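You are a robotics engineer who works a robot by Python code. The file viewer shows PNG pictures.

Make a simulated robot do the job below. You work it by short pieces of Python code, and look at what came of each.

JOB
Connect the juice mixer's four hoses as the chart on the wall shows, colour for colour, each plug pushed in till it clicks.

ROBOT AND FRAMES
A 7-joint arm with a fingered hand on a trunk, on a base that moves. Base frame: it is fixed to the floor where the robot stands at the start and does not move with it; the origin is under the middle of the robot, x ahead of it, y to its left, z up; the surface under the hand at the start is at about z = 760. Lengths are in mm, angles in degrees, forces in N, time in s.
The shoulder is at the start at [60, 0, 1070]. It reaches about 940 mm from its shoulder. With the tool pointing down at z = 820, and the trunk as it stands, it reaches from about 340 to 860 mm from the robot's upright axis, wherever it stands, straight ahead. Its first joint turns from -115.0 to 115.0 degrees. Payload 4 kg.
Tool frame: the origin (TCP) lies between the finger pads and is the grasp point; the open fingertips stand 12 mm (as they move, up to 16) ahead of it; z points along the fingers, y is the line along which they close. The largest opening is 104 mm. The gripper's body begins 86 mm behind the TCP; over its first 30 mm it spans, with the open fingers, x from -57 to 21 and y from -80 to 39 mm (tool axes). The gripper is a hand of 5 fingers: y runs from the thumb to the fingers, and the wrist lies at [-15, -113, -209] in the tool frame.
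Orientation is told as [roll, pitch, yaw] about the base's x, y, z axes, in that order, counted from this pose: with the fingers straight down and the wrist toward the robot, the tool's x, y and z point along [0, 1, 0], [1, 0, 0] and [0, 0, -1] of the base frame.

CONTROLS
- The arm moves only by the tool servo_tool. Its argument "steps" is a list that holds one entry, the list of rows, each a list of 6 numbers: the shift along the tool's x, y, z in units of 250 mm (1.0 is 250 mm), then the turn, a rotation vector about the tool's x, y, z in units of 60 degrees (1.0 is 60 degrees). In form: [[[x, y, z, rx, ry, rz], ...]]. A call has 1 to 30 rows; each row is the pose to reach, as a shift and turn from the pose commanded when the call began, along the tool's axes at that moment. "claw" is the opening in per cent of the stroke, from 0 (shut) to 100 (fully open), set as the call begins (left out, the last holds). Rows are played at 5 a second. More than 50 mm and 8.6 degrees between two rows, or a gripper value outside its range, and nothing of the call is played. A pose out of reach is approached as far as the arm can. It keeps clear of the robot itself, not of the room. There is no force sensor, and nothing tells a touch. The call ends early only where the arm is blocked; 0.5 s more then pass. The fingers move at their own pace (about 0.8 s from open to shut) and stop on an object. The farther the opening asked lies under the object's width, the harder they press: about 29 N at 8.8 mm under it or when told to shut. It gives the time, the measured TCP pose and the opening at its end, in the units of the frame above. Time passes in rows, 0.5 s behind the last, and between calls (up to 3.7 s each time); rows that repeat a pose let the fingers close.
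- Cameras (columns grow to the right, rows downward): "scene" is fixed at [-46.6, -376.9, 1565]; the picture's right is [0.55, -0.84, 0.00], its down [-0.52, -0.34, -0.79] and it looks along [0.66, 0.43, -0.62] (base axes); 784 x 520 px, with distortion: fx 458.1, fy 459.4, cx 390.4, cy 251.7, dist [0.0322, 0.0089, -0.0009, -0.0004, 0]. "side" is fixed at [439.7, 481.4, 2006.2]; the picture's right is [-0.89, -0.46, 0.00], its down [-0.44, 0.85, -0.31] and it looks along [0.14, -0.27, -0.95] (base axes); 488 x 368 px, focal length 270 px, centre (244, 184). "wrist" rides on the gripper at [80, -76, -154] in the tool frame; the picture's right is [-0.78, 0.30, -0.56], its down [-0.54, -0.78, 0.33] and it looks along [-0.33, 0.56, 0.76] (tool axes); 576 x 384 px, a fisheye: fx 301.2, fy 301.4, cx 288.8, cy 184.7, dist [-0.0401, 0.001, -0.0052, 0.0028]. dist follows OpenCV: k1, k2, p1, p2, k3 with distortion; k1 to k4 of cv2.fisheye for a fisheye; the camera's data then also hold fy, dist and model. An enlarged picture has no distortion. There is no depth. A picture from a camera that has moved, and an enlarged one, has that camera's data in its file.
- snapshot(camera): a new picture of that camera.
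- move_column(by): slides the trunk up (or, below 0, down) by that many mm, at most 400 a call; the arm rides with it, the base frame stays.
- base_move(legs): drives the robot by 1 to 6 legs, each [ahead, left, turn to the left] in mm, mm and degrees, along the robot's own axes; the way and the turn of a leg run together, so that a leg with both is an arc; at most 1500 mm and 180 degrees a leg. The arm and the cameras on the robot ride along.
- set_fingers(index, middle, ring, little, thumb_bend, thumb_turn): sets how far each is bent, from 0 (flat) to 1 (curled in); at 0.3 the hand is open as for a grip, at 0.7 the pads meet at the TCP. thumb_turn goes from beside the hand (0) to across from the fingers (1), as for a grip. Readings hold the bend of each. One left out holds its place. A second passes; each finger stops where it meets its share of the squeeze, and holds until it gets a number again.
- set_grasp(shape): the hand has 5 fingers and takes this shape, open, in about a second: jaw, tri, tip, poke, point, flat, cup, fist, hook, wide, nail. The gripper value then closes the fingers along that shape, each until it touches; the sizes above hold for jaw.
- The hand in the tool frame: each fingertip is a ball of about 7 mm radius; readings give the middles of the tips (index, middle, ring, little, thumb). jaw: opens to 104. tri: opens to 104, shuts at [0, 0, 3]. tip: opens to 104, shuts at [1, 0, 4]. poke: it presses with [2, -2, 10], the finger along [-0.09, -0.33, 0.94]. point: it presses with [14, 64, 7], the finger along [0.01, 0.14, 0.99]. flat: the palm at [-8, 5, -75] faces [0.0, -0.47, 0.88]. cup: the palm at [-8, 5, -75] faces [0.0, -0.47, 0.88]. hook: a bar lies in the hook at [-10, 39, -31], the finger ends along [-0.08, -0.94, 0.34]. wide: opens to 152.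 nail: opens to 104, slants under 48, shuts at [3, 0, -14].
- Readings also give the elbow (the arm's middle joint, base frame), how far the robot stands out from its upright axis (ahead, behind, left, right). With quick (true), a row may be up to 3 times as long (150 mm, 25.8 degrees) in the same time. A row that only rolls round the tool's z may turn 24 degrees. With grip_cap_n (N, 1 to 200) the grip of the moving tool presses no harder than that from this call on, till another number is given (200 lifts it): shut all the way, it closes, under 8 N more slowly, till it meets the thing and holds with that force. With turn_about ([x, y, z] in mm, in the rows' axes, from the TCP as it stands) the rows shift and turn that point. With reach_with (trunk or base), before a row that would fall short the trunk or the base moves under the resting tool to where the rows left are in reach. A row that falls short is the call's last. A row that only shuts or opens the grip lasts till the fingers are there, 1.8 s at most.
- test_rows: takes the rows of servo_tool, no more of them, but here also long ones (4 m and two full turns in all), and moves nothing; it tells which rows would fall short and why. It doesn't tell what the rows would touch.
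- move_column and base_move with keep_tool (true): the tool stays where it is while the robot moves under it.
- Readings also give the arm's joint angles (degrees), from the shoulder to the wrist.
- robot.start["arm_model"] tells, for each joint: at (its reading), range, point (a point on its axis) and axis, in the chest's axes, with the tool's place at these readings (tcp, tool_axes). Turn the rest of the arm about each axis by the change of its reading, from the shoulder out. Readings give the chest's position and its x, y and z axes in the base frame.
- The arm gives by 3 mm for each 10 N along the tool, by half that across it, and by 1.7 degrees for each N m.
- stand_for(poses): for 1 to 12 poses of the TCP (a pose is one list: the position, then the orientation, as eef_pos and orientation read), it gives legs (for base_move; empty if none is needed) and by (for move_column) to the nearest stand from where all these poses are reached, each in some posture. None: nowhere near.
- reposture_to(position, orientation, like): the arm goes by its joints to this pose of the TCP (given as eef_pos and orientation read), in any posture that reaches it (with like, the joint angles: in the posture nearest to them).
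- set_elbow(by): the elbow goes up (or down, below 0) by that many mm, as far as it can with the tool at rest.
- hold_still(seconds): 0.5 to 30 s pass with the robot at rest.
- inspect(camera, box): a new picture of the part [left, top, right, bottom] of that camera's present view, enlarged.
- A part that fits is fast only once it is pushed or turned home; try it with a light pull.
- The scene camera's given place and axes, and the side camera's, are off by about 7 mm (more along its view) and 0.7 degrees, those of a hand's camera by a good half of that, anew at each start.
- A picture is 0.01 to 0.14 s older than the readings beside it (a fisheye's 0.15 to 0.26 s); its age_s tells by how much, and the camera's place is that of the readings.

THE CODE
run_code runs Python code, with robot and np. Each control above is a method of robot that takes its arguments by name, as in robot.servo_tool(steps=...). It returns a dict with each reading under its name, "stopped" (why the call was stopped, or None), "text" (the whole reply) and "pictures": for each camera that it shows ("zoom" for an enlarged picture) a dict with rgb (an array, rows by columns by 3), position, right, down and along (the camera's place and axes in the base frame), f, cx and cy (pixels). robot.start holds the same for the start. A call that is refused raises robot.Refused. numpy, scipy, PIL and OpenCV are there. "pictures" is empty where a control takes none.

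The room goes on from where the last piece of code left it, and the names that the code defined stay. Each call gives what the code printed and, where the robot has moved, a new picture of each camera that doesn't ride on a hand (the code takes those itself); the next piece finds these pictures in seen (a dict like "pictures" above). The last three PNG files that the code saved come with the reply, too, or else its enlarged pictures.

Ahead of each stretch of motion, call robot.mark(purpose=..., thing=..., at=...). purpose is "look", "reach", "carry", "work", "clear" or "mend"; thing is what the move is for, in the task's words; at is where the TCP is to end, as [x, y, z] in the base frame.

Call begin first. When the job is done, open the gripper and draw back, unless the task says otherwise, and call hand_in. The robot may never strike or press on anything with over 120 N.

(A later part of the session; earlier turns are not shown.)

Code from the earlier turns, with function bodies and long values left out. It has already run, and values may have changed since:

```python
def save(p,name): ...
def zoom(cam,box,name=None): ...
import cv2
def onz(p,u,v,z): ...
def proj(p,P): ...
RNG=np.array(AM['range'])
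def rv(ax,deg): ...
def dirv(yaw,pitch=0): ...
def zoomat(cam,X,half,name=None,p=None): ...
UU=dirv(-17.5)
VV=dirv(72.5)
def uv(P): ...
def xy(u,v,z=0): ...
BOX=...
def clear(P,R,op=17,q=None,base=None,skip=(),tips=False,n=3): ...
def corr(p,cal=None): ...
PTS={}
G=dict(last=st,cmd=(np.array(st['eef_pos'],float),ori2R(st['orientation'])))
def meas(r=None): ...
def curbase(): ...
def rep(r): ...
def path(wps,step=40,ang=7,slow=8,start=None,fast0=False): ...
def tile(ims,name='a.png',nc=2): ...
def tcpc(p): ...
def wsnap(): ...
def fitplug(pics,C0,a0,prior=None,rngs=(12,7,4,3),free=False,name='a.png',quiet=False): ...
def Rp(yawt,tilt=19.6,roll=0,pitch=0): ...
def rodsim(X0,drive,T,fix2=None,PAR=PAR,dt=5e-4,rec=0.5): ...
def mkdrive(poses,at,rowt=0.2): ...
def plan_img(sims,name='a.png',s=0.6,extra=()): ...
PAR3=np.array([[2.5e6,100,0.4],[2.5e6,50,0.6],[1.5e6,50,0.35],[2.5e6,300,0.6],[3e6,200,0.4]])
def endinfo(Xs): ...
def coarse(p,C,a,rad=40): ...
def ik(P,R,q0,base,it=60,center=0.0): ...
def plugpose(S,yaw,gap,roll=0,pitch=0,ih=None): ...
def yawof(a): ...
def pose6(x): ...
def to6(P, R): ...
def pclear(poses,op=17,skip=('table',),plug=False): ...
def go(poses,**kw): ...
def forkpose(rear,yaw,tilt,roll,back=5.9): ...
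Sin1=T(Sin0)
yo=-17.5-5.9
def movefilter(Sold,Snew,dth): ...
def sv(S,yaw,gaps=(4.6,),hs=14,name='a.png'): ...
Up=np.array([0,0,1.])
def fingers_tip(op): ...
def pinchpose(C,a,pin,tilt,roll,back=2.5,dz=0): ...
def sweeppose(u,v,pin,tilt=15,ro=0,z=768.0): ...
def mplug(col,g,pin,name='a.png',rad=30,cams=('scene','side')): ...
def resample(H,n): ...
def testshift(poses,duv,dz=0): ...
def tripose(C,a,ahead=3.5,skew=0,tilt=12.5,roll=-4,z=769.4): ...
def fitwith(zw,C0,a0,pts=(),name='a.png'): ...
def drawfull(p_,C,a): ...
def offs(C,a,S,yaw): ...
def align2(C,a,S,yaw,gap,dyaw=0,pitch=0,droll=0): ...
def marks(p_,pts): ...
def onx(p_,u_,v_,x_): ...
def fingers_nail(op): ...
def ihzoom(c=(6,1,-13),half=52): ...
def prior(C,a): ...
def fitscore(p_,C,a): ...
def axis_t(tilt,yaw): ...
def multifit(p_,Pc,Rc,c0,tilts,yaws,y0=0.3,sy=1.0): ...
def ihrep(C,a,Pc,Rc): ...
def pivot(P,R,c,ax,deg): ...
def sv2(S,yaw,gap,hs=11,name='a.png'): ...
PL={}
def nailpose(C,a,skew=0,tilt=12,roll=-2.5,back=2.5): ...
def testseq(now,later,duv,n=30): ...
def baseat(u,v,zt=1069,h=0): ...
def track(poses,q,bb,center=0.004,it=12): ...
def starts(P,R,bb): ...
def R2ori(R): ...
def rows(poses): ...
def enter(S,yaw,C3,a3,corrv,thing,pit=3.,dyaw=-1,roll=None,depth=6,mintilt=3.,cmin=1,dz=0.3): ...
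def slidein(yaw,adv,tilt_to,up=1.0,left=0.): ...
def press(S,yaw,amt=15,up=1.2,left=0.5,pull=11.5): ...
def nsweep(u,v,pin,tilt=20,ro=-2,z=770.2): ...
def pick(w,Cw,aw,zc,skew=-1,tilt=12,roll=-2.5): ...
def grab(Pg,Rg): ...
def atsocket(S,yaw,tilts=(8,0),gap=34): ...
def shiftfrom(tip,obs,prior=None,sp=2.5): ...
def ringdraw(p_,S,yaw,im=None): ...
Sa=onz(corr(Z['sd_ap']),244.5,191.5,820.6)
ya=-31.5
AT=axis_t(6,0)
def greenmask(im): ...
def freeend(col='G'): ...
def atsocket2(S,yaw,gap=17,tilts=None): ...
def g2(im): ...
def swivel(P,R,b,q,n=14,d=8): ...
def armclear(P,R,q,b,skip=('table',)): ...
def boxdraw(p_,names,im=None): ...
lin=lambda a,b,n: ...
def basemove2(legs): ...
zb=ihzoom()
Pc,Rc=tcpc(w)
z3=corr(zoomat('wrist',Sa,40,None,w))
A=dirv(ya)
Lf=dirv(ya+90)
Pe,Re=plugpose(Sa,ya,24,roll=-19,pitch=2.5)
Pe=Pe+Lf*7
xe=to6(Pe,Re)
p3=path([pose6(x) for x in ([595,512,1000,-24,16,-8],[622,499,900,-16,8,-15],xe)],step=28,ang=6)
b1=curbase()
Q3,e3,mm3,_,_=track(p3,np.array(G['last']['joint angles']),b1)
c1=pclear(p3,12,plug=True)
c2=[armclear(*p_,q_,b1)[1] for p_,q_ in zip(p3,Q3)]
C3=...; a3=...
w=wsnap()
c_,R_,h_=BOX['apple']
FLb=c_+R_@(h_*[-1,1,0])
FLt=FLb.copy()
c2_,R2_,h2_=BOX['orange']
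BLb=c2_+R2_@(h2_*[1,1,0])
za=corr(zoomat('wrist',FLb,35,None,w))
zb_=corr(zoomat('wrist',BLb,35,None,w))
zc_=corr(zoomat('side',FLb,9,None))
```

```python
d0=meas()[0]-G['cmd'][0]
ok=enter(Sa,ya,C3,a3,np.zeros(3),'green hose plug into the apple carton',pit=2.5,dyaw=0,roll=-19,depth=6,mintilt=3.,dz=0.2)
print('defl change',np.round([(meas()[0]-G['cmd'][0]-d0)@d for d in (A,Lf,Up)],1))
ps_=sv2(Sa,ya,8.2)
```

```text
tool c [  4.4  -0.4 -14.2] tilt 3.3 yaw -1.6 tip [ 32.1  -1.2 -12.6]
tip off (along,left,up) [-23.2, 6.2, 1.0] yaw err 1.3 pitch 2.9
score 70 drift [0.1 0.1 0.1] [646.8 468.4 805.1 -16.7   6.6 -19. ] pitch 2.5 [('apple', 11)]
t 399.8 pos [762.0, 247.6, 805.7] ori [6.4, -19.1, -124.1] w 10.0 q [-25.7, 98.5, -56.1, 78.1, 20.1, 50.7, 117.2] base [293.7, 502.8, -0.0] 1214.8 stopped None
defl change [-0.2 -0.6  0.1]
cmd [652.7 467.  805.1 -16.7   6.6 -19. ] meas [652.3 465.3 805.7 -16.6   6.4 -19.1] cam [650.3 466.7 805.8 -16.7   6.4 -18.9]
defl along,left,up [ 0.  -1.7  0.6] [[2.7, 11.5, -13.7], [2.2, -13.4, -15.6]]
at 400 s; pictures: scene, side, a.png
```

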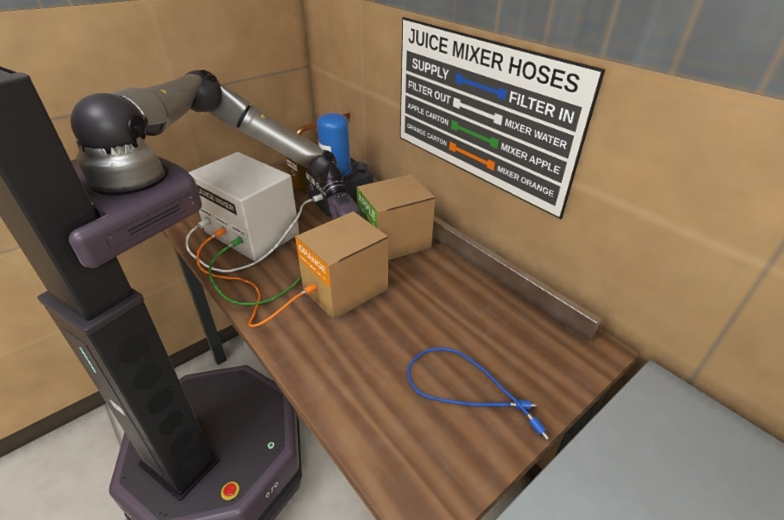

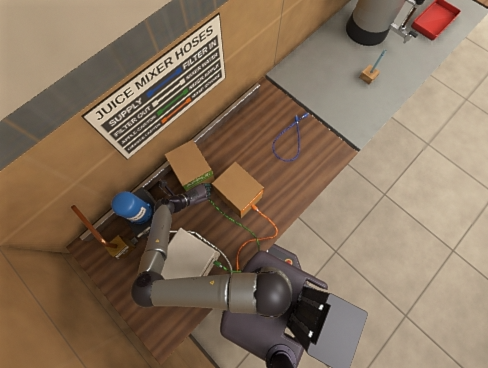

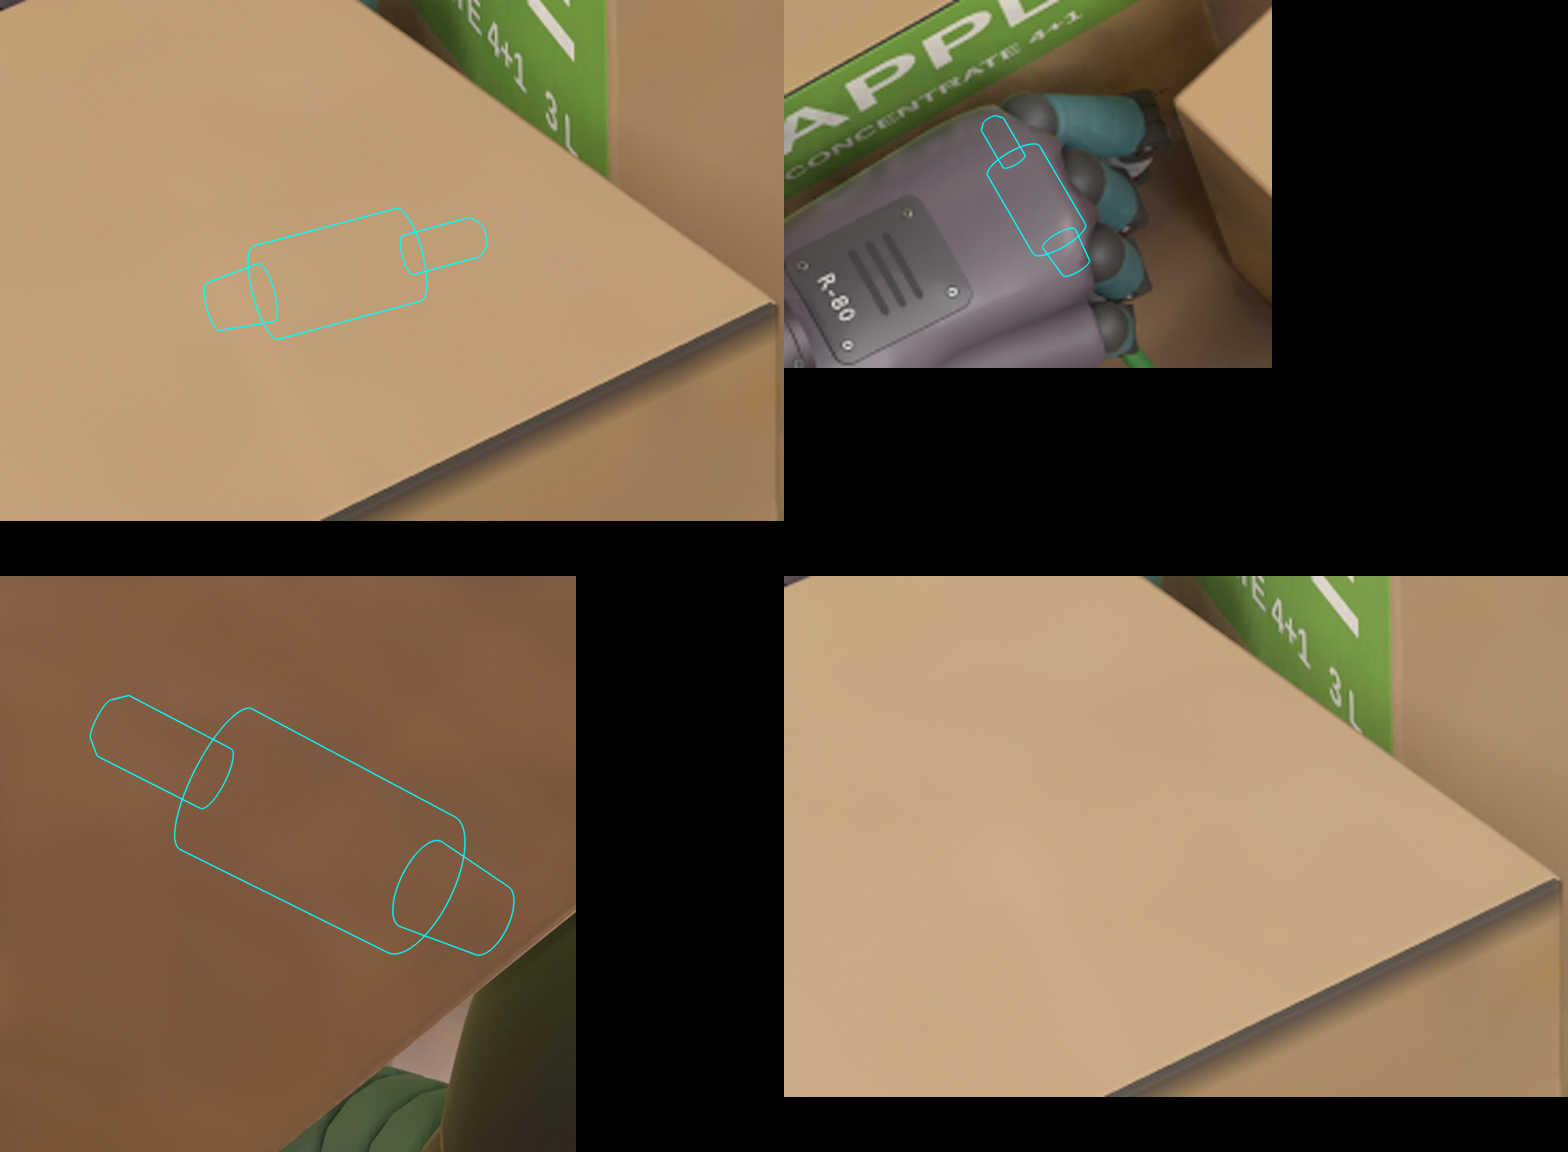

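```python
slidein(ya,6,12,up=0.7,left=0.3)
print(armclear(*meas(),np.array(G['last']['joint angles']),curbase()),clear(*meas(),12,tips=True))
ps_=sv2(Sa,ya,4.6)
P_,R_=G['cmd'];print(clear(P_+A*9,R_,12,tips=True))
```

```text
[659.9 465.3 805.5 -16.7  12.  -19. ] [('apple', 10)]
t 401.2 pos [767.0, 244.3, 806.9] ori [11.7, -19.0, -124.2] w 10.2 q [-28.0, 99.9, -57.2, 80.3, 21.0, 46.4, 120.4] base [293.7, 502.8, -0.0] 1214.8 stopped None
('mixer', 25) [('apple', 11), ('orange', 15), ('table', 43)]
cmd [659.9 465.3 805.5 -16.7  12.  -19. ] meas [658.  463.6 806.9 -16.7  11.7 -19. ] cam [657.  464.5 805.5 -16.7  11.5 -19.1]
defl along,left,up [-1.4 -2.1  1.4] [[2.7, 11.5, -13.7], [1.0, -15.3, -14.1]]
[('apple', 1), ('orange', 19), ('table', 41)]
at 401 s; pictures: scene, side, a.png
```

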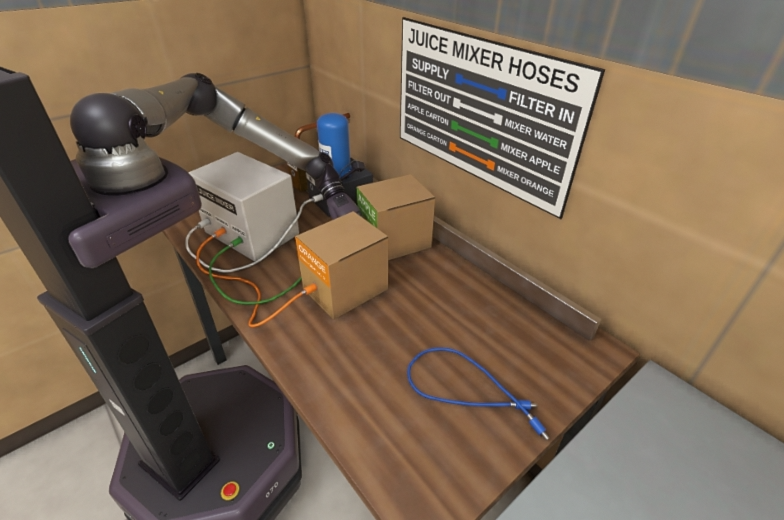

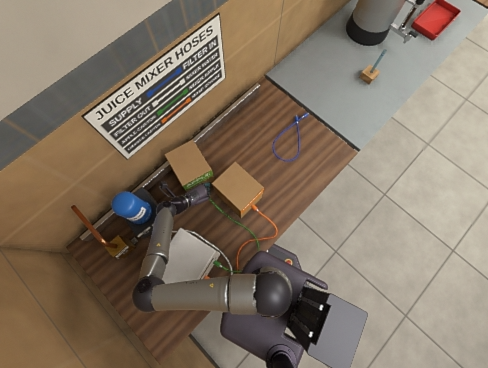

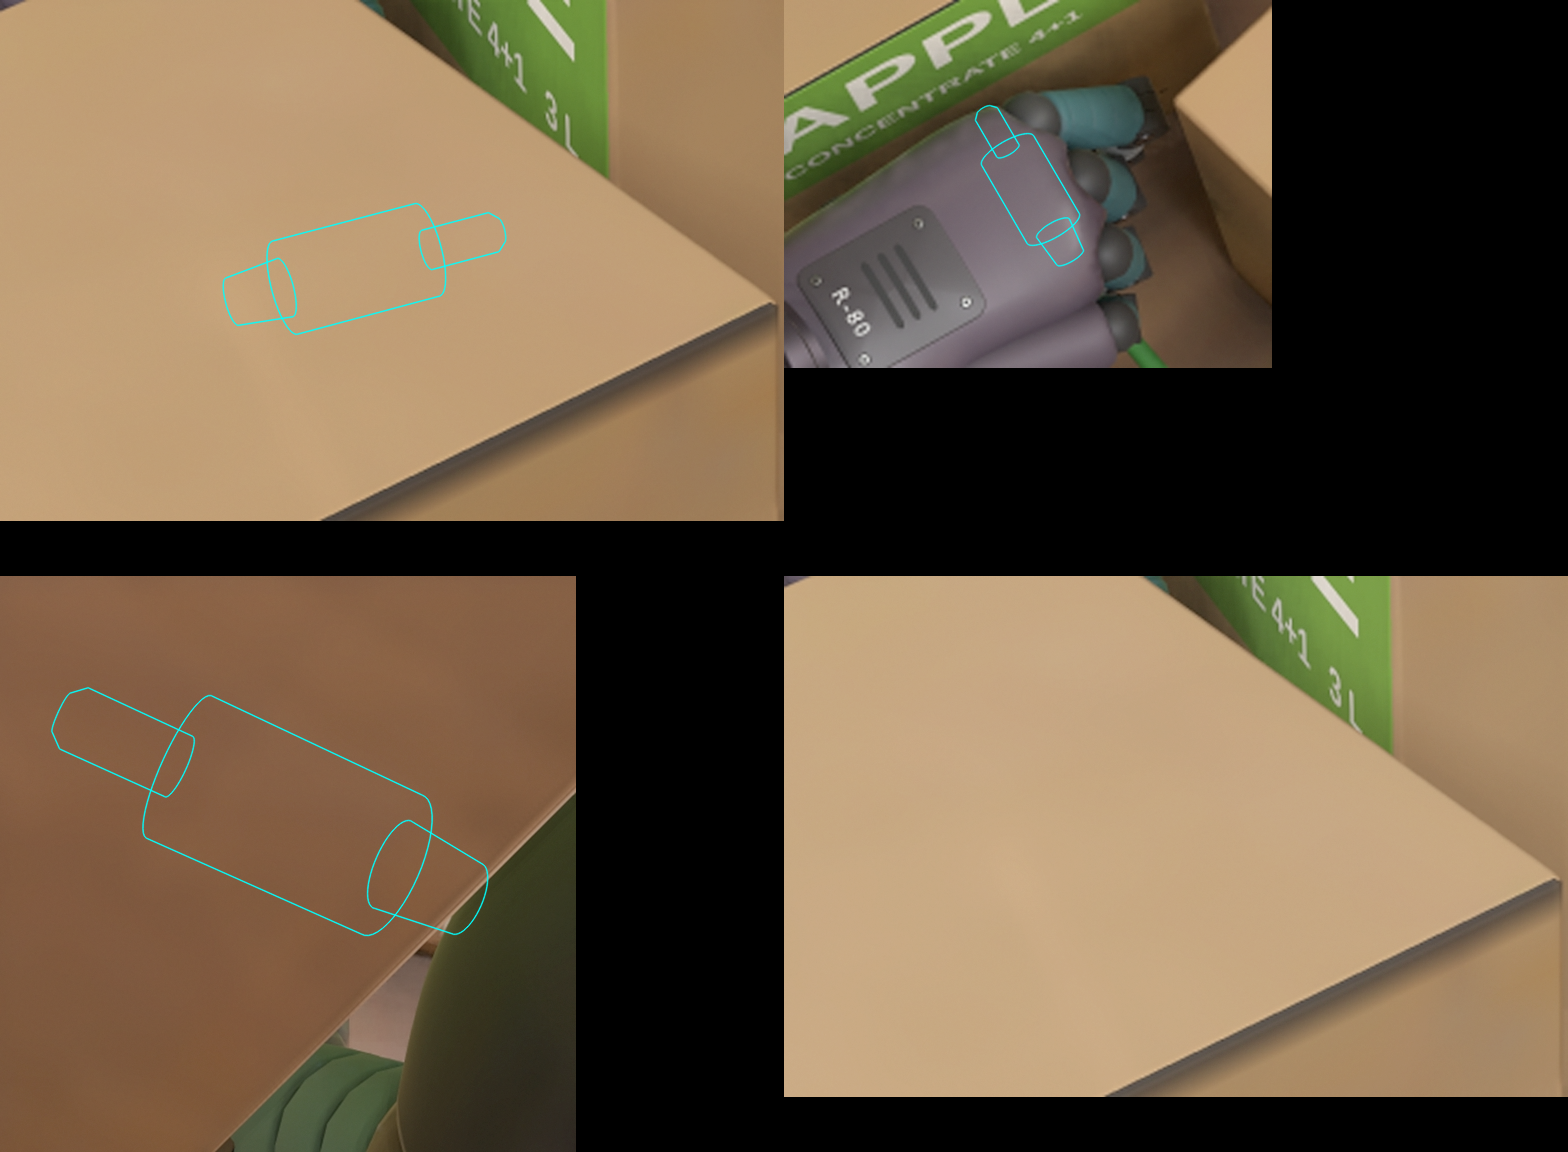

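```python
P_,R_=G['cmd'];Pn,Rn=pivot(P_,R_,(4,-1,-14),R_[:,1],3)
print(clear(Pn+A*8,Rn,12,tips=True),armclear(Pn,Rn,ik(Pn,Rn,np.array(G['last']['joint angles']),curbase())[0],curbase()))
def press2(S,yaw,amt=15,up=1.2,left=0.5,pull=11.5,start=None):
    P0_,R0_=start or G['cmd'];A=dirv(yaw);Lf=dirv(yaw+90);m0=meas()[0]+P0_-G['cmd'][0];k=amt/15
    pp=[(P0_+A*s_*k+Lf*(l_+left*min(1,s_/5))+Up*(u_+up*min(1,(s_+2)/4)),R0_) for s_,l_,u_ in [(0,0,0),(2,0,0),(5,0,0),(8,0,0),(11,0.7,0.5),(13,-0.4,-0.5),(15,0,0),(15,0,0)]]
    go(pp,claw=0,grip_cap_n=28);d_=meas()[0]-G['cmd'][0];print('pressed: advance %.1f defl'%((meas()[0]-m0)@A),np.round([d_@A,d_@Lf,d_[2]],1),[G['last']['fingertips'][i] for i in (0,4)])
    P0_,R0_=G['cmd'];go([(P0_-A*pull*s_-Lf*left*0.5,R0_) for s_ in (0.25,0.55,0.85,1,1)],grip_cap_n=20)
press2(Sa,ya,amt=14,up=0.3,left=0.5,pull=13,start=(Pn,Rn))
ps_=sv2(Sa,ya,0)
zs_=corr(zoomat('side',xy(740,440,900),25,None));save(cv2.resize(boxdraw(zs_,['apple','orange']),None,fx=2,fy=2),'b.png')
```

```text
[('apple', 2), ('orange', 18), ('table', 41)] ('mixer', 16)
t 403.0 pos [774.6, 240.3, 807.7] ori [15.0, -19.2, -124.7] w 9.6 q [-28.3, 101.4, -58.3, 79.5, 21.4, 45.2, 122.9] base [293.6, 502.9, -0.0] 1214.3 stopped None
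!! off by 8.051010496203807
pressed: advance 7.8 defl [-7.6 -2.   1.9] [[2.7, 11.5, -13.7], [0.6, -12.6, -16.2]]
t 404.1 pos [774.4, 242.3, 806.8] ori [15.0, -19.1, -124.2] w 8.8 q [-29.3, 101.1, -58.0, 81.0, 21.5, 44.2, 122.9] base [294.0, 502.6, -0.0] 1214.9 stopped None
cmd [661.6 465.1 805.8 -16.7  15.  -19. ] meas [665.7 464.  806.8 -16.7  15.  -19.1] cam [664.2 463.2 806.3 -16.7  15.1 -19.1]
defl along,left,up [ 4.2 -0.1  1. ] [[3.3, 11.1, -13.2], [1.3, -13.8, -14.7]]
at 404 s; pictures: scene, side, a.png, b.png
```

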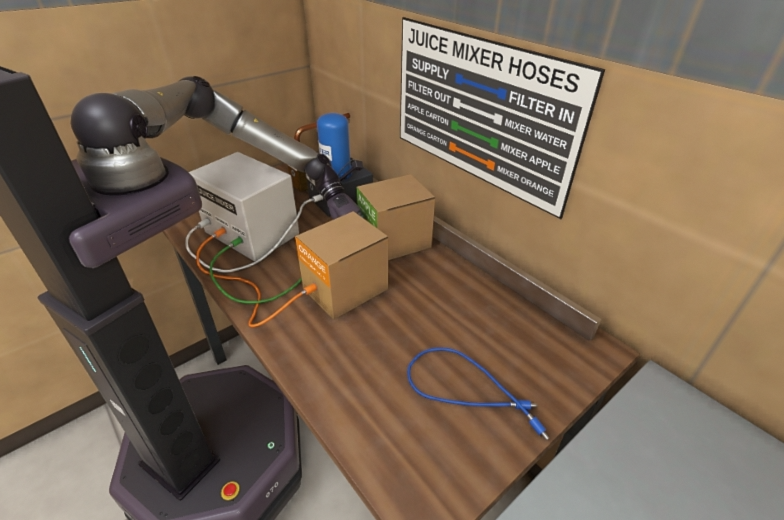

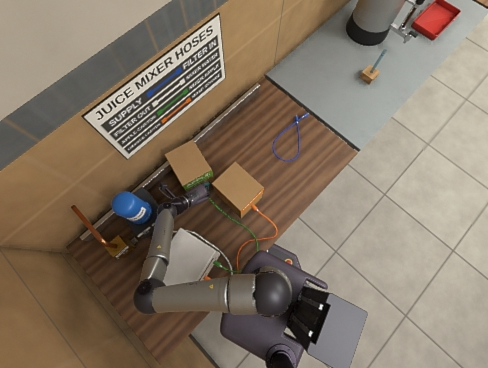

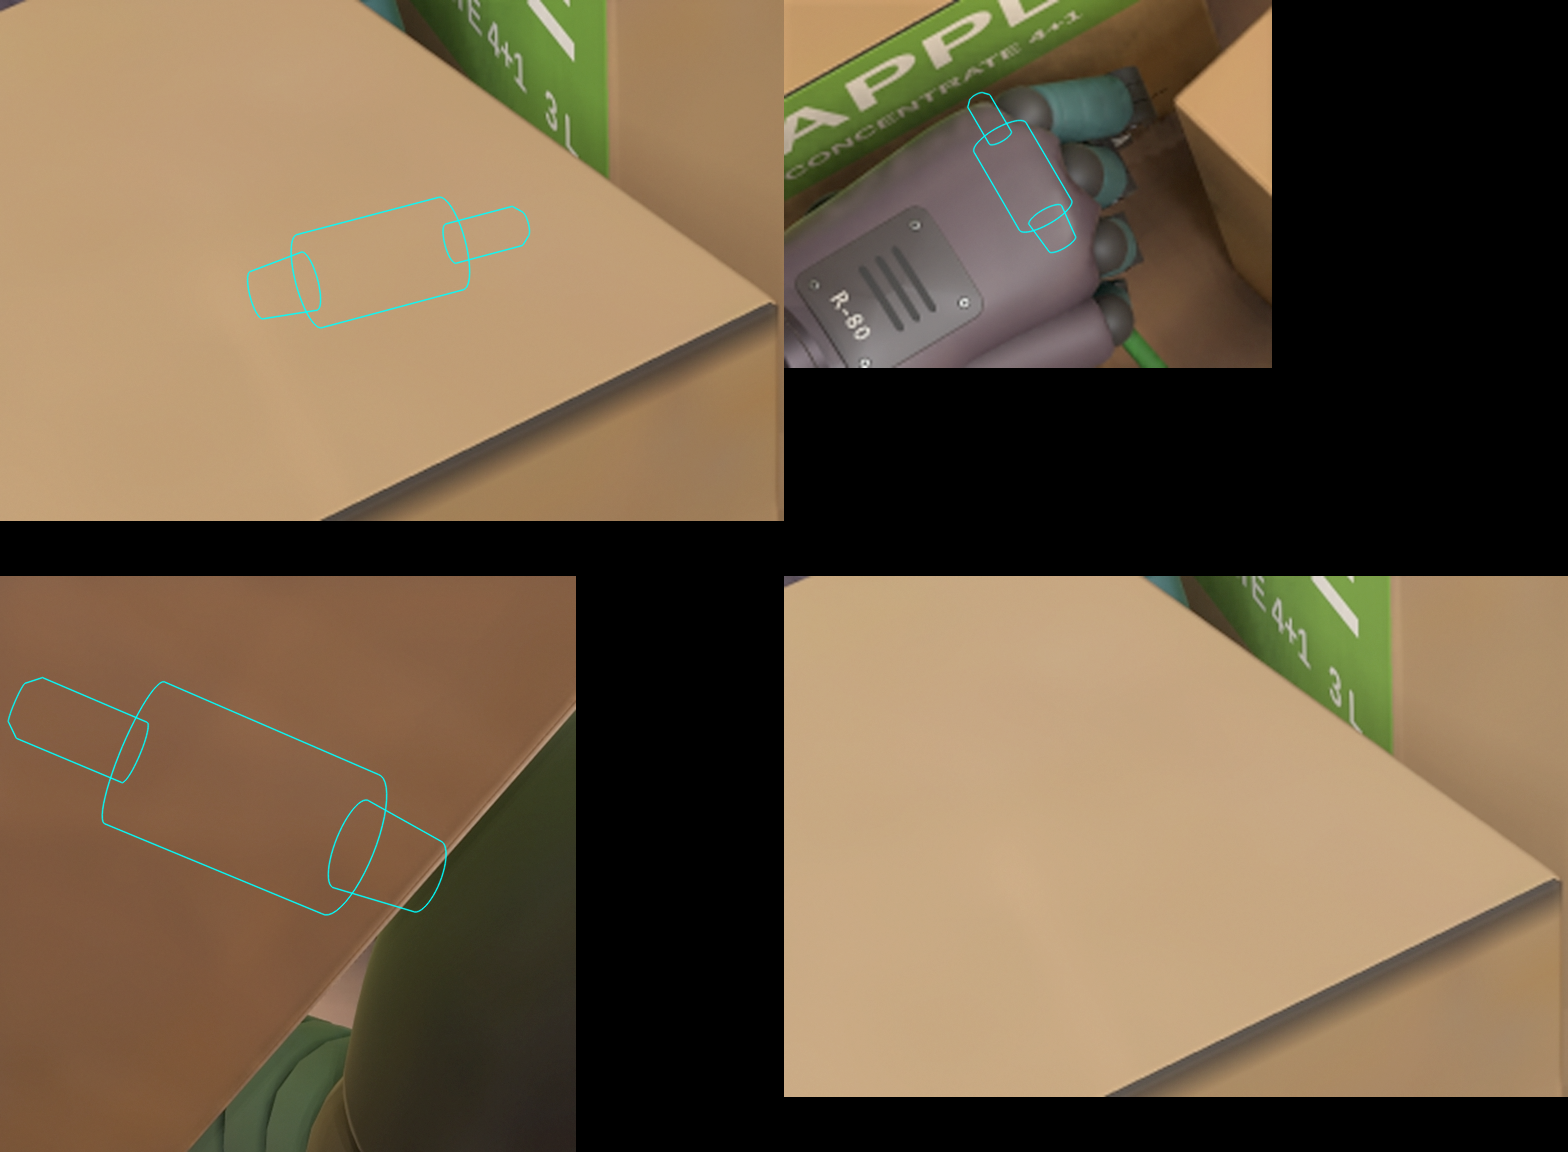

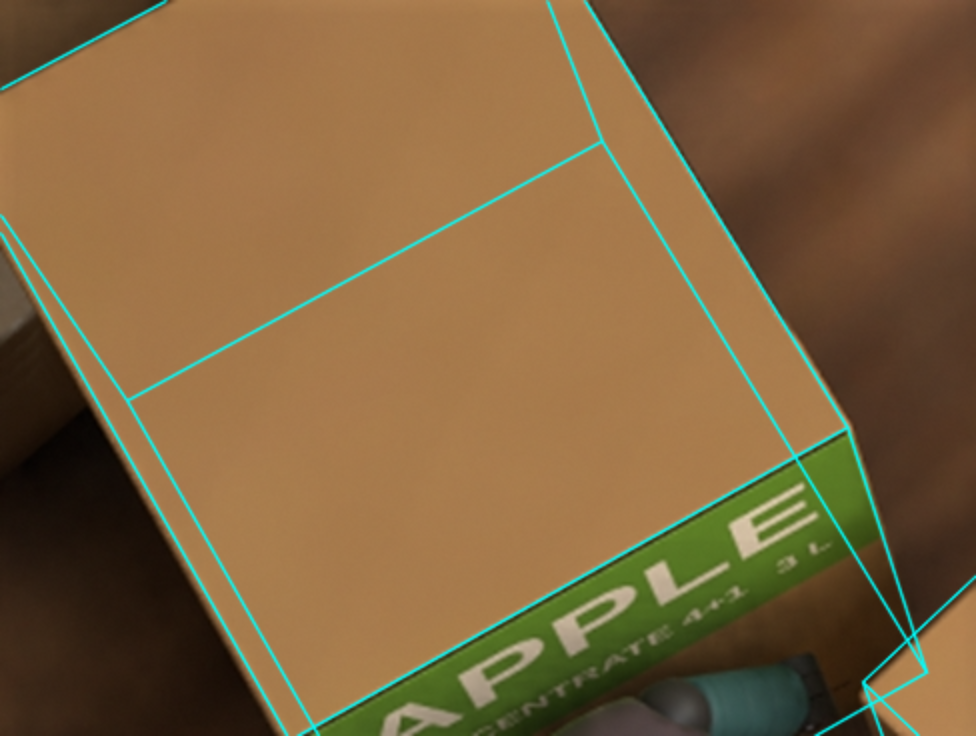

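```python
s_=corr(robot.snapshot(camera='scene')['pictures']['scene'])
g1=onz(s_,540,429,768.5);g2_=onz(s_,524,405,768.5);print(uv(g1),uv(g2_))
PL['B1']=mplug('B',g1,245,name='a.png',rad=16)
px=[(531,417),(520,403),(505,386),(490,370),(474,358),(458,350),(442,349),(425,353),(412,364),(409,378),(416,391),(432,400),(455,404),(480,405),(510,405)]
Bp=np.array([onz(s_,*p_,765) for p_ in px]);print(np.array([uv(p_) for p_ in Bp]).round())
z1=corr(zoom('scene',[390,330,570,450]));save(z1['rgb'],'b.png')
Ss=PTS['supply'];ys=-17.5
z2=corr(zoomat('scene',Sin1,12,None));z3=corr(zoomat('scene',Ss,12,None));z4=corr(zoomat('side',Ss,9,None));z5=corr(zoomat('side',Sin1,9,None))
tile([ringdraw(z2,Sin1,yo),ringdraw(z3,Ss,ys),ringdraw(z5,Sin1,yo),ringdraw(z4,Ss,ys)],'c.png')
```

```text
[ 594.5 -186.3] [ 612.5 -135.7]
[ 593.6 -180.2] 769.6 pin 246.7
[[ 604. -159.]
 [ 612. -127.]
 [ 620.  -83.]
 [ 627.  -37.]
 [ 624.    6.]
 [ 613.   44.]
 [ 587.   68.]
 [ 550.   84.]
 [ 508.   79.]
 [ 479.   56.]
 [ 470.   23.]
 [ 481.  -12.]
 [ 510.  -48.]
 [ 547.  -80.]
 [ 593. -117.]]
at 404 s; pictures: a.png, b.png, c.png
```

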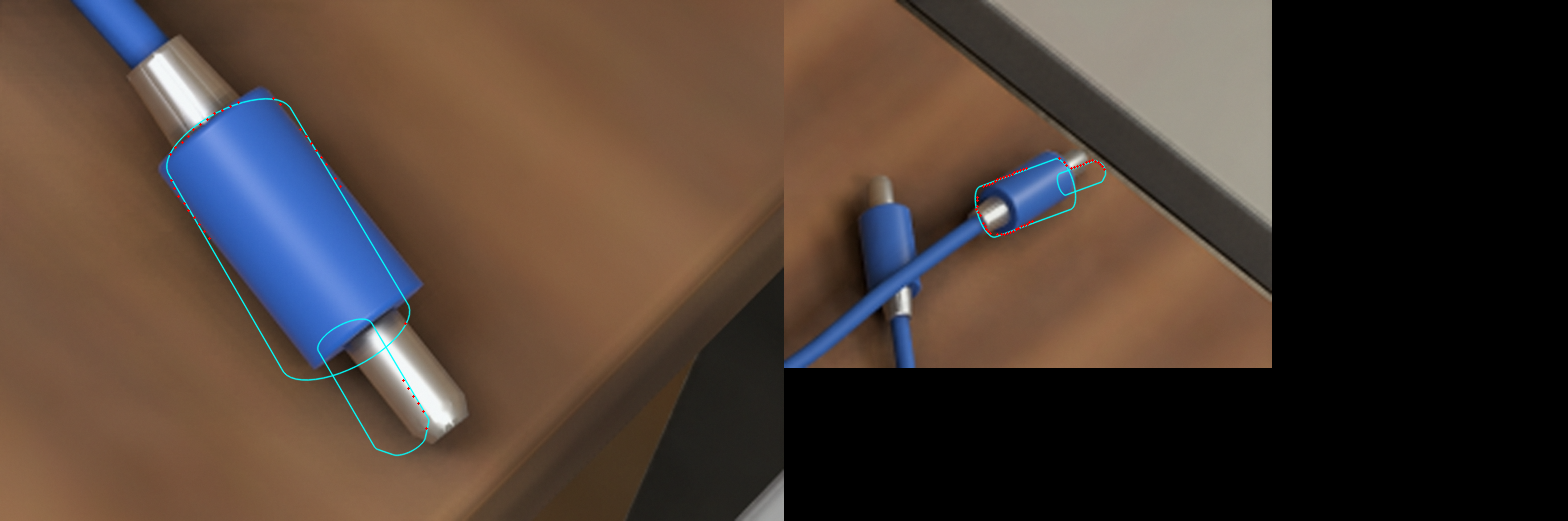

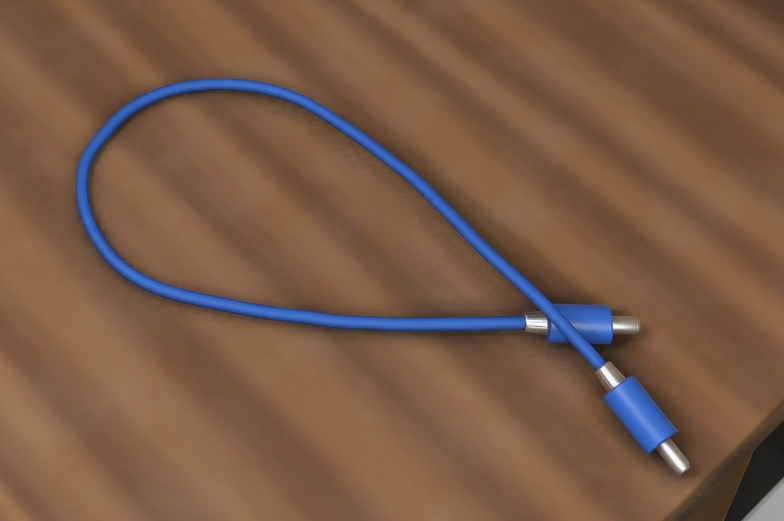

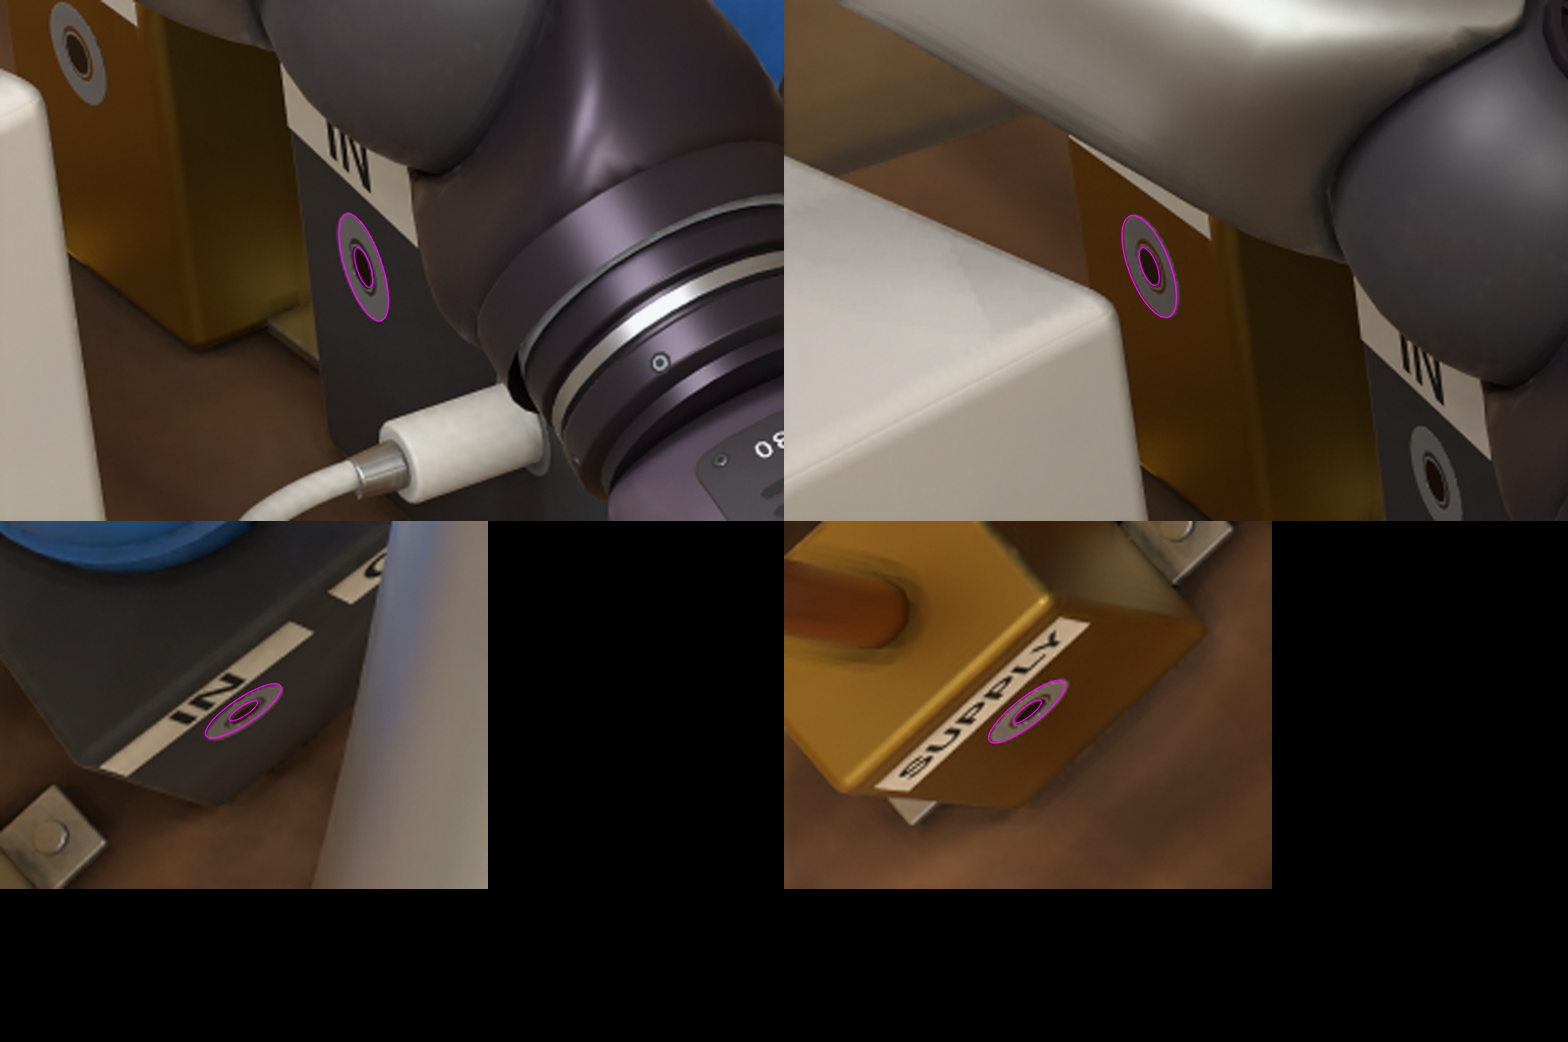

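```python
ps=[corr(zoomat(c_,PL['B1'][0],{'scene':22,'side':14}[c_],None)) for c_ in ('scene','side')]
a0=dirv(254-17.5)*np.cos(0.2)-Up*np.sin(0.2);C0=PL['B1'][0].copy();o_=ps[0]['position'];C0=o_+(C0-o_)*(771-o_[2])/(C0[2]-o_[2]);C0=coarse(ps[0],C0,a0,30)
Cb,ab=fitplug(ps,C0,a0,prior=lambda C,a:[(C[2]-771)/2],name='a.png');print(uv(Cb),Cb[2],(yawof(ab)+17.5)%360);PL['B1']=(Cb,ab)
def gclear(u,v,pin,z=768.5):
    best=(-99,)
    for tl in (4,12):
        for sk in (-6,0,6):
            P_,R_=nailpose(xy(u,v,z),dirv(pin-17.5),sk,tl,-2.5);P_[2]+=z-768.5
            c=clear(P_,R_,27,skip=('table',),tips=True,n=1)[0];best=max(best,(c[1],tl,sk,c[0]))
    return best
for pin in (240,255,270,285,300,320):
    print('pin',pin,' u:',list(range(630,751,20)))
    for v in (220,240,260,280,300):print('   v',v,[gclear(u,v,pin)[0] for u in range(630,751,20)])
```

```text
C [ 512.2 -350.1  771.6] yaw -115.0 pitch -11.2 rms 0.83 sd [0.1 0.1 0.2 0.4 0.6]
[ 593.8 -179.8] 771.6064581042492 262.4870665613287
pin 240  u: [630, 650, 670, 690, 710, 730, 750]
   v 220 [23, 37, 46, 57, 55, 35, 15]
   v 240 [9, 22, 30, 40, 55, 35, 15]
   v 260 [-2, 8, 12, 31, 49, 35, 15]
   v 280 [-16, -10, 10, 30, 34, 28, 15]
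   v 300 [-29, -9, 11, 19, 14, 9, 5]
pin 255  u: [630, 650, 670, 690, 710, 730, 750]
   v 220 [11, 26, 44, 57, 48, 28, 8]
   v 240 [1, 16, 31, 46, 48, 28, 8]
   v 260 [-8, 8, 20, 30, 45, 28, 8]
   v 280 [-15, -4, 3, 23, 35, 28, 8]
   v 300 [-24, -17, 3, 20, 16, 11, 6]
pin 270  u: [630, 650, 670, 690, 710, 730, 750]
   v 220 [12, 15, 31, 49, 55, 35, 18]
   v 240 [-8, 6, 25, 44, 49, 35, 18]
   v 260 [-15, 1, 20, 31, 38, 29, 15]
   v 280 [-19, -5, 7, 20, 19, 18, 11]
   v 300 [-25, -9, -2, 4, 0, -2, -1]
pin 285  u: [630, 650, 670, 690, 710, 730, 750]
   v 220 [12, 17, 25, 39, 49, 39, 31]
   v 240 [-7, -2, 12, 31, 30, 30, 24]
   v 260 [-22, -9, 11, 15, 12, 11, 15]
   v 280 [-29, -9, 2, -2, -7, -7, -4]
   v 300 [-29, -12, -16, -20, -23, -27, -23]
pin 300  u: [630, 650, 670, 690, 710, 730, 750]
   v 220 [9, 17, 26, 30, 25, 23, 26]
   v 240 [-8, 0, 9, 12, 8, 6, 7]
   v 260 [-22, -13, -2, -4, -8, -12, -11]
   v 280 [-34, -21, -17, -21, -24, -26, -30]
   v 300 [-41, -27, -31, -36, -41, -41, -41]
pin 320  u: [630, 650, 670, 690, 710, 730, 750]
   v 220 [-3, 10, 16, 11, 7, 4, 0]
   v 240 [-16, -4, 0, -4, -7, -11, -15]
   v 260 [-27, -15, -15, -19, -23, -26, -27]
   v 280 [-35, -27, -27, -32, -36, -41, -41]
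   v 300 [-43, -41, -41, -41, -44, -49, -54]
at 404 s; pictures: a.png
```

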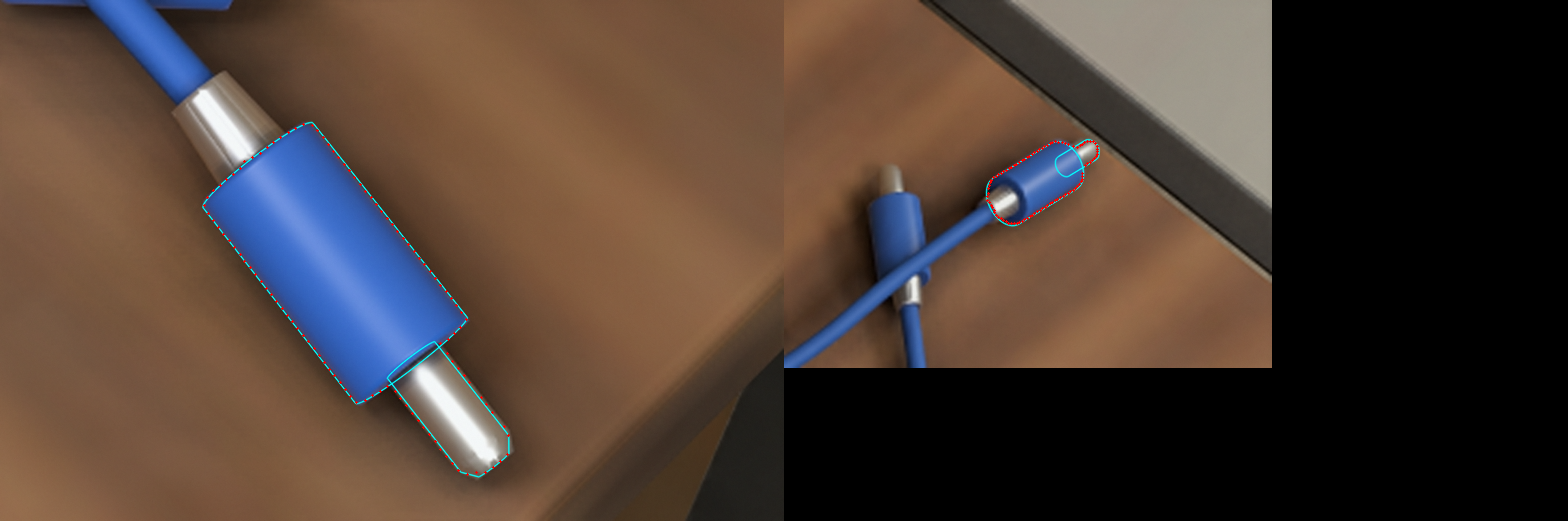

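```python
q0=np.array(G['last']['joint angles']);b0=curbase();print(q0,uv(b0),b0,RNG.T if hasattr(RNG,'T') else RNG)
P0_,R0_=G['cmd'];A=dirv(ya);Lf=dirv(ya+90);xr=to6(P0_+A*3,R0_);print(xr)
pr=path([pose6(x) for x in (xr+[-7,7,26,0,-2,1],[640,490,890,-18,10,-14],[620,490,990,-28,10,-4])],start=pose6(xr),step=30,ang=6,slow=14)
Qr,e,m_,_,_=track(pr,q0,b0);print(pclear(pr,28).round(),[armclear(*p_,q_,b0)[1] for p_,q_ in zip(pr,Qr)],Qr[-1].round())
def nailpose3(C,a,skew=0,tilt=3,roll=-2.5,back=2.0):
    R=Rp(yawof(a)+17.5+skew,tilt,roll);return np.array(C)-a*back-R@np.array([2,1.5,-13.4]),R
Pg,Rg=nailpose3(*PL['B1'],skew=0);xg=to6(Pg,Rg);print(xg)
for bu,bv in [(130,50),(130,150),(180,50),(180,150),(180,250),(220,200)]:
    b1=baseat(bu,bv,b0[3]);duv=np.array([bu,bv])-uv(b0);s6=to6(*pr[-1]);s6[:2]+=duv
    p1=path([pose6(xg+[0,0,31,0,0,0]),(Pg,Rg)],start=pose6(s6));Q1,e,m_,j_,dm=track(p1,Qr[-1],b1)
    print(bu,bv,'err %.0f margin %.0f'%(e,m_),Q1[-1].round(),armclear(Pg,Rg,Q1[-1],b1))
ihA=(np.array([5,0,-13.]),axis_t(4,0))
for nm,S_,y_ in (('IN',Sin1,yo),('SUP',Ss,ys)):
    for ro in (-8,0,8,16):
        row=[]
        for gap,tl in ((34,7),(18,7),(-6,7),(-14,14)):
            P_,R_=plugpose(S_,y_,gap,roll=ro,ih=(ihA[0],axis_t(tl,0)));row.append(clear(P_,R_,12,tips=True,n=2))
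        print(nm,ro,row)
```

```text
[-29.3 101.1 -58.   81.   21.5  44.2 122.9] [129.3 567.7] (294.0, 502.6, -0.0, 1214.9) [[-112.  -18. -147.    2. -164. -115. -172.]
 [ 112.  155.  147.  152.  164.  115.  172.]]
[664.6 464.4 805.8 -16.7  15.  -19. ]
[ 9. 14. 12. 15. 25. 44. 61. 75.] [31, 48, 56, 59, 74, 98, 121, 139] [-31.  68. -64. 100.  21.  54. 107.]
[ 595.1 -176.7  758.5  -97.5    3.    -2.5]
130 50 err 0 margin 24 [ 20. 100. -53.  50.  45.  87. 148.] ('wall', 169)
130 150 err 0 margin 22 [ 37. 104. -56.  28.  41.  93. 148.] ('wall', 169)
180 50 err 0 margin 30 [ 16.  97. -52.  64.  46.  79. 142.] ('wall', 169)
180 150 err 0 margin 31 [ 31. 101. -55.  48.  41.  83. 140.] ('wall', 169)
180 250 err 0 margin 8 [ 55. 109. -59.  10.  36.  97. 146.] ('wall', 169)
220 200 err 0 margin 34 [ 37. 101. -56.  48.  40.  81. 135.] ('wall', 169)
IN -8 [[('pipe', -8), ('mixer', 21)], [('pipe', -17), ('mixer', 36)], [('pipe', -6), ('filter', 16)], [('pipe', -15), ('filter', 9)]]
IN 0 [[('pipe', 9), ('mixer', 19)], [('pipe', 4), ('mixer', 34)], [('pipe', 10), ('filter', 16)], [('pipe', 5), ('filter', 9)]]
IN 8 [[('mixer', 17), ('pipe', 30)], [('pipe', 27), ('mixer', 32)], [('filter', 14), ('supply', 30)], [('filter', 9), ('supply', 28)]]
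IN 16 [[('mixer', 14), ('cyl', 36)], [('cyl', 25), ('mixer', 29)], [('cyl', 12), ('filter', 14)], [('filter', 9), ('cyl', 16)]]
SUP -8 [[('lwall', 17), ('mixer', 46)], [('lwall', 17), ('supply', 38)], [('supply', 15), ('lwall', 17)], [('supply', 9), ('lwall', 18)]]
SUP 0 [[('lwall', 43), ('mixer', 44)], [('supply', 38), ('lwall', 43)], [('supply', 14), ('pipe', 33)], [('supply', 9), ('pipe', 30)]]
SUP 8 [[('pipe', 36), ('mixer', 42)], [('pipe', 30), ('supply', 37)], [('supply', 14), ('pipe', 29)], [('supply', 9), ('pipe', 28)]]
SUP 16 [[('pipe', 17), ('mixer', 40)], [('pipe', 8), ('supply', 37)], [('pipe', 6), ('supply', 14)], [('pipe', 6), ('supply', 9)]]
at 404 s; pictures: none, as the robot has not moved
```

```python
B2c=onz(s_,523,405,768.5);Pts=np.array([Cb]+list(Bp)+[B2c]);Pts[1,2]=778;Pts[2,2]=782;Pts[3,2]=772
dl=np.r_[0,np.cumsum(np.linalg.norm(np.diff(Pts,axis=0),axis=1))];print(dl[-1])
N=26;X0b=np.array([np.interp(np.linspace(0,dl[-1],N),dl,Pts[:,i]) for i in range(3)]).T
bA=baseat(180,150,1215);bB=baseat(180,480,1215)
s6=to6(*pr[-1]);s6[:2]+=np.array([180,150])-uv(b0);p1=path([pose6(xg+[0,0,31,0,0,0]),(Pg,Rg)],start=pose6(s6));Q1,*_=track(p1,Qr[-1],bA)
Pe,Re=plugpose(Sin1,yo,30,roll=9,pitch=3,ih=ihA);xe=to6(Pe,Re);print(xe)
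def blueplan(pin_top,u_top=715,sim=True):
    t1=np.array([u_top,-30,1300,pin_top,50,0.]);t2=t1+[0,330,0,0,0,0]
    pa=path([pose6(x) for x in (xg+[0,0,14,0,0,0],[605,-170,830,-88,10,-2],[650,-140,980,-55,25,0],[695,-90,1150,-5,40,0],t1)],start=(Pg,Rg),step=36,ang=8,slow=14)
    pb=path([pose6(x) for x in ([640,420,1275,pin_top,50,0],[612,560,1185,pin_top-10,45,0],[615,700,1070,pin_top*0.35,32,4],[620,778,960,-2,15,8],[622,783,880,-6,8,9],xe)],start=pose6(t2),step=34,ang=7)
    Qa,ea,ma,ja,_=track(pa,Q1[-1],bA);Qb,eb,mb,jb,_=track(pb,Qa[-1],bB)
    print(pin_top,'err %.0f %.0f margin %.0f %.0f jump %.0f %.0f'%(ea,eb,ma,mb,ja,jb),Qa[-1].round(),Qb[-1].round(),'hand',pclear(pb,12,plug=True).min().round(),'arm',min([armclear(*p_,q_,bB) for p_,q_ in zip(pb,Qb)],key=lambda kv:kv[1]))
    if not sim:return pa,pb,t1,t2
    allp=[(Pg,Rg)]+pa+[pa[-1]]*3+lin(t1,t2,14)+[pose6(t2)]*3+pb
    allp=[(P_+R_@np.array([5.5,0,-12]),R_) for P_,R_ in allp]
    d_,T_=mkdrive(allp,AT);o=rodsim(X0b,d_,T_+1,PAR=PAR3,rec=0.5);endinfo(o[-1]);return pa,pb,t1,t2,o
for pt in (20,50,80):blueplan(pt,sim=False)
pa,pb,t1,t2,o=blueplan(50)
n_=len(o);plan_img([o[0:12:2,0],o[12:24:2,0],o[-11::2,0],o[-1]],'a.png',s=0.55)
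```

```text
638.4365429391293
[629.  785.2 806.   -5.9   7.    9. ]
20 err 0 23 margin 17 0 jump 9 45 [ -9.  -1. -54. 114.  17.   7.  44.] [112. -18. 136. 124. -47.  49. 172.] hand 11.0 arm ('mixer', 264)
50 err 0 27 margin 5 0 jump 57 42 [ 97.  12.  43. 104.  59.  36. -23.] [ 69. -18.  59. 142. 164.   2. -84.] hand 11.0 arm ('mixer', 264)
80 err 0 32 margin 2 0 jump 46 29 [ 94.  31.  45.  83.  40.  61. -28.] [ 93. -18.  95. 137. 164.  -1. -79.] hand 11.0 arm ('mixer', 264)
50 err 0 27 margin 5 0 jump 57 42 [ 97.  12.  43. 104.  59.  36. -23.] [ 69. -18.  59. 142. 164.   2. -84.] hand 11.0 arm ('mixer', 264)
   end [586. 156.] z 789 pin 275 clear (64, -8)
   end [592. 148.] z 786 pin 275 clear (73, -8)
   end [598. 187.] z 790 pin 274 clear (35, -8)
   end [621. 150.] z 785 pin 283 clear (71, -8)
   end [592. 155.] z 788 pin 279 clear (62, -8)
at 404 s; pictures: a.png
```

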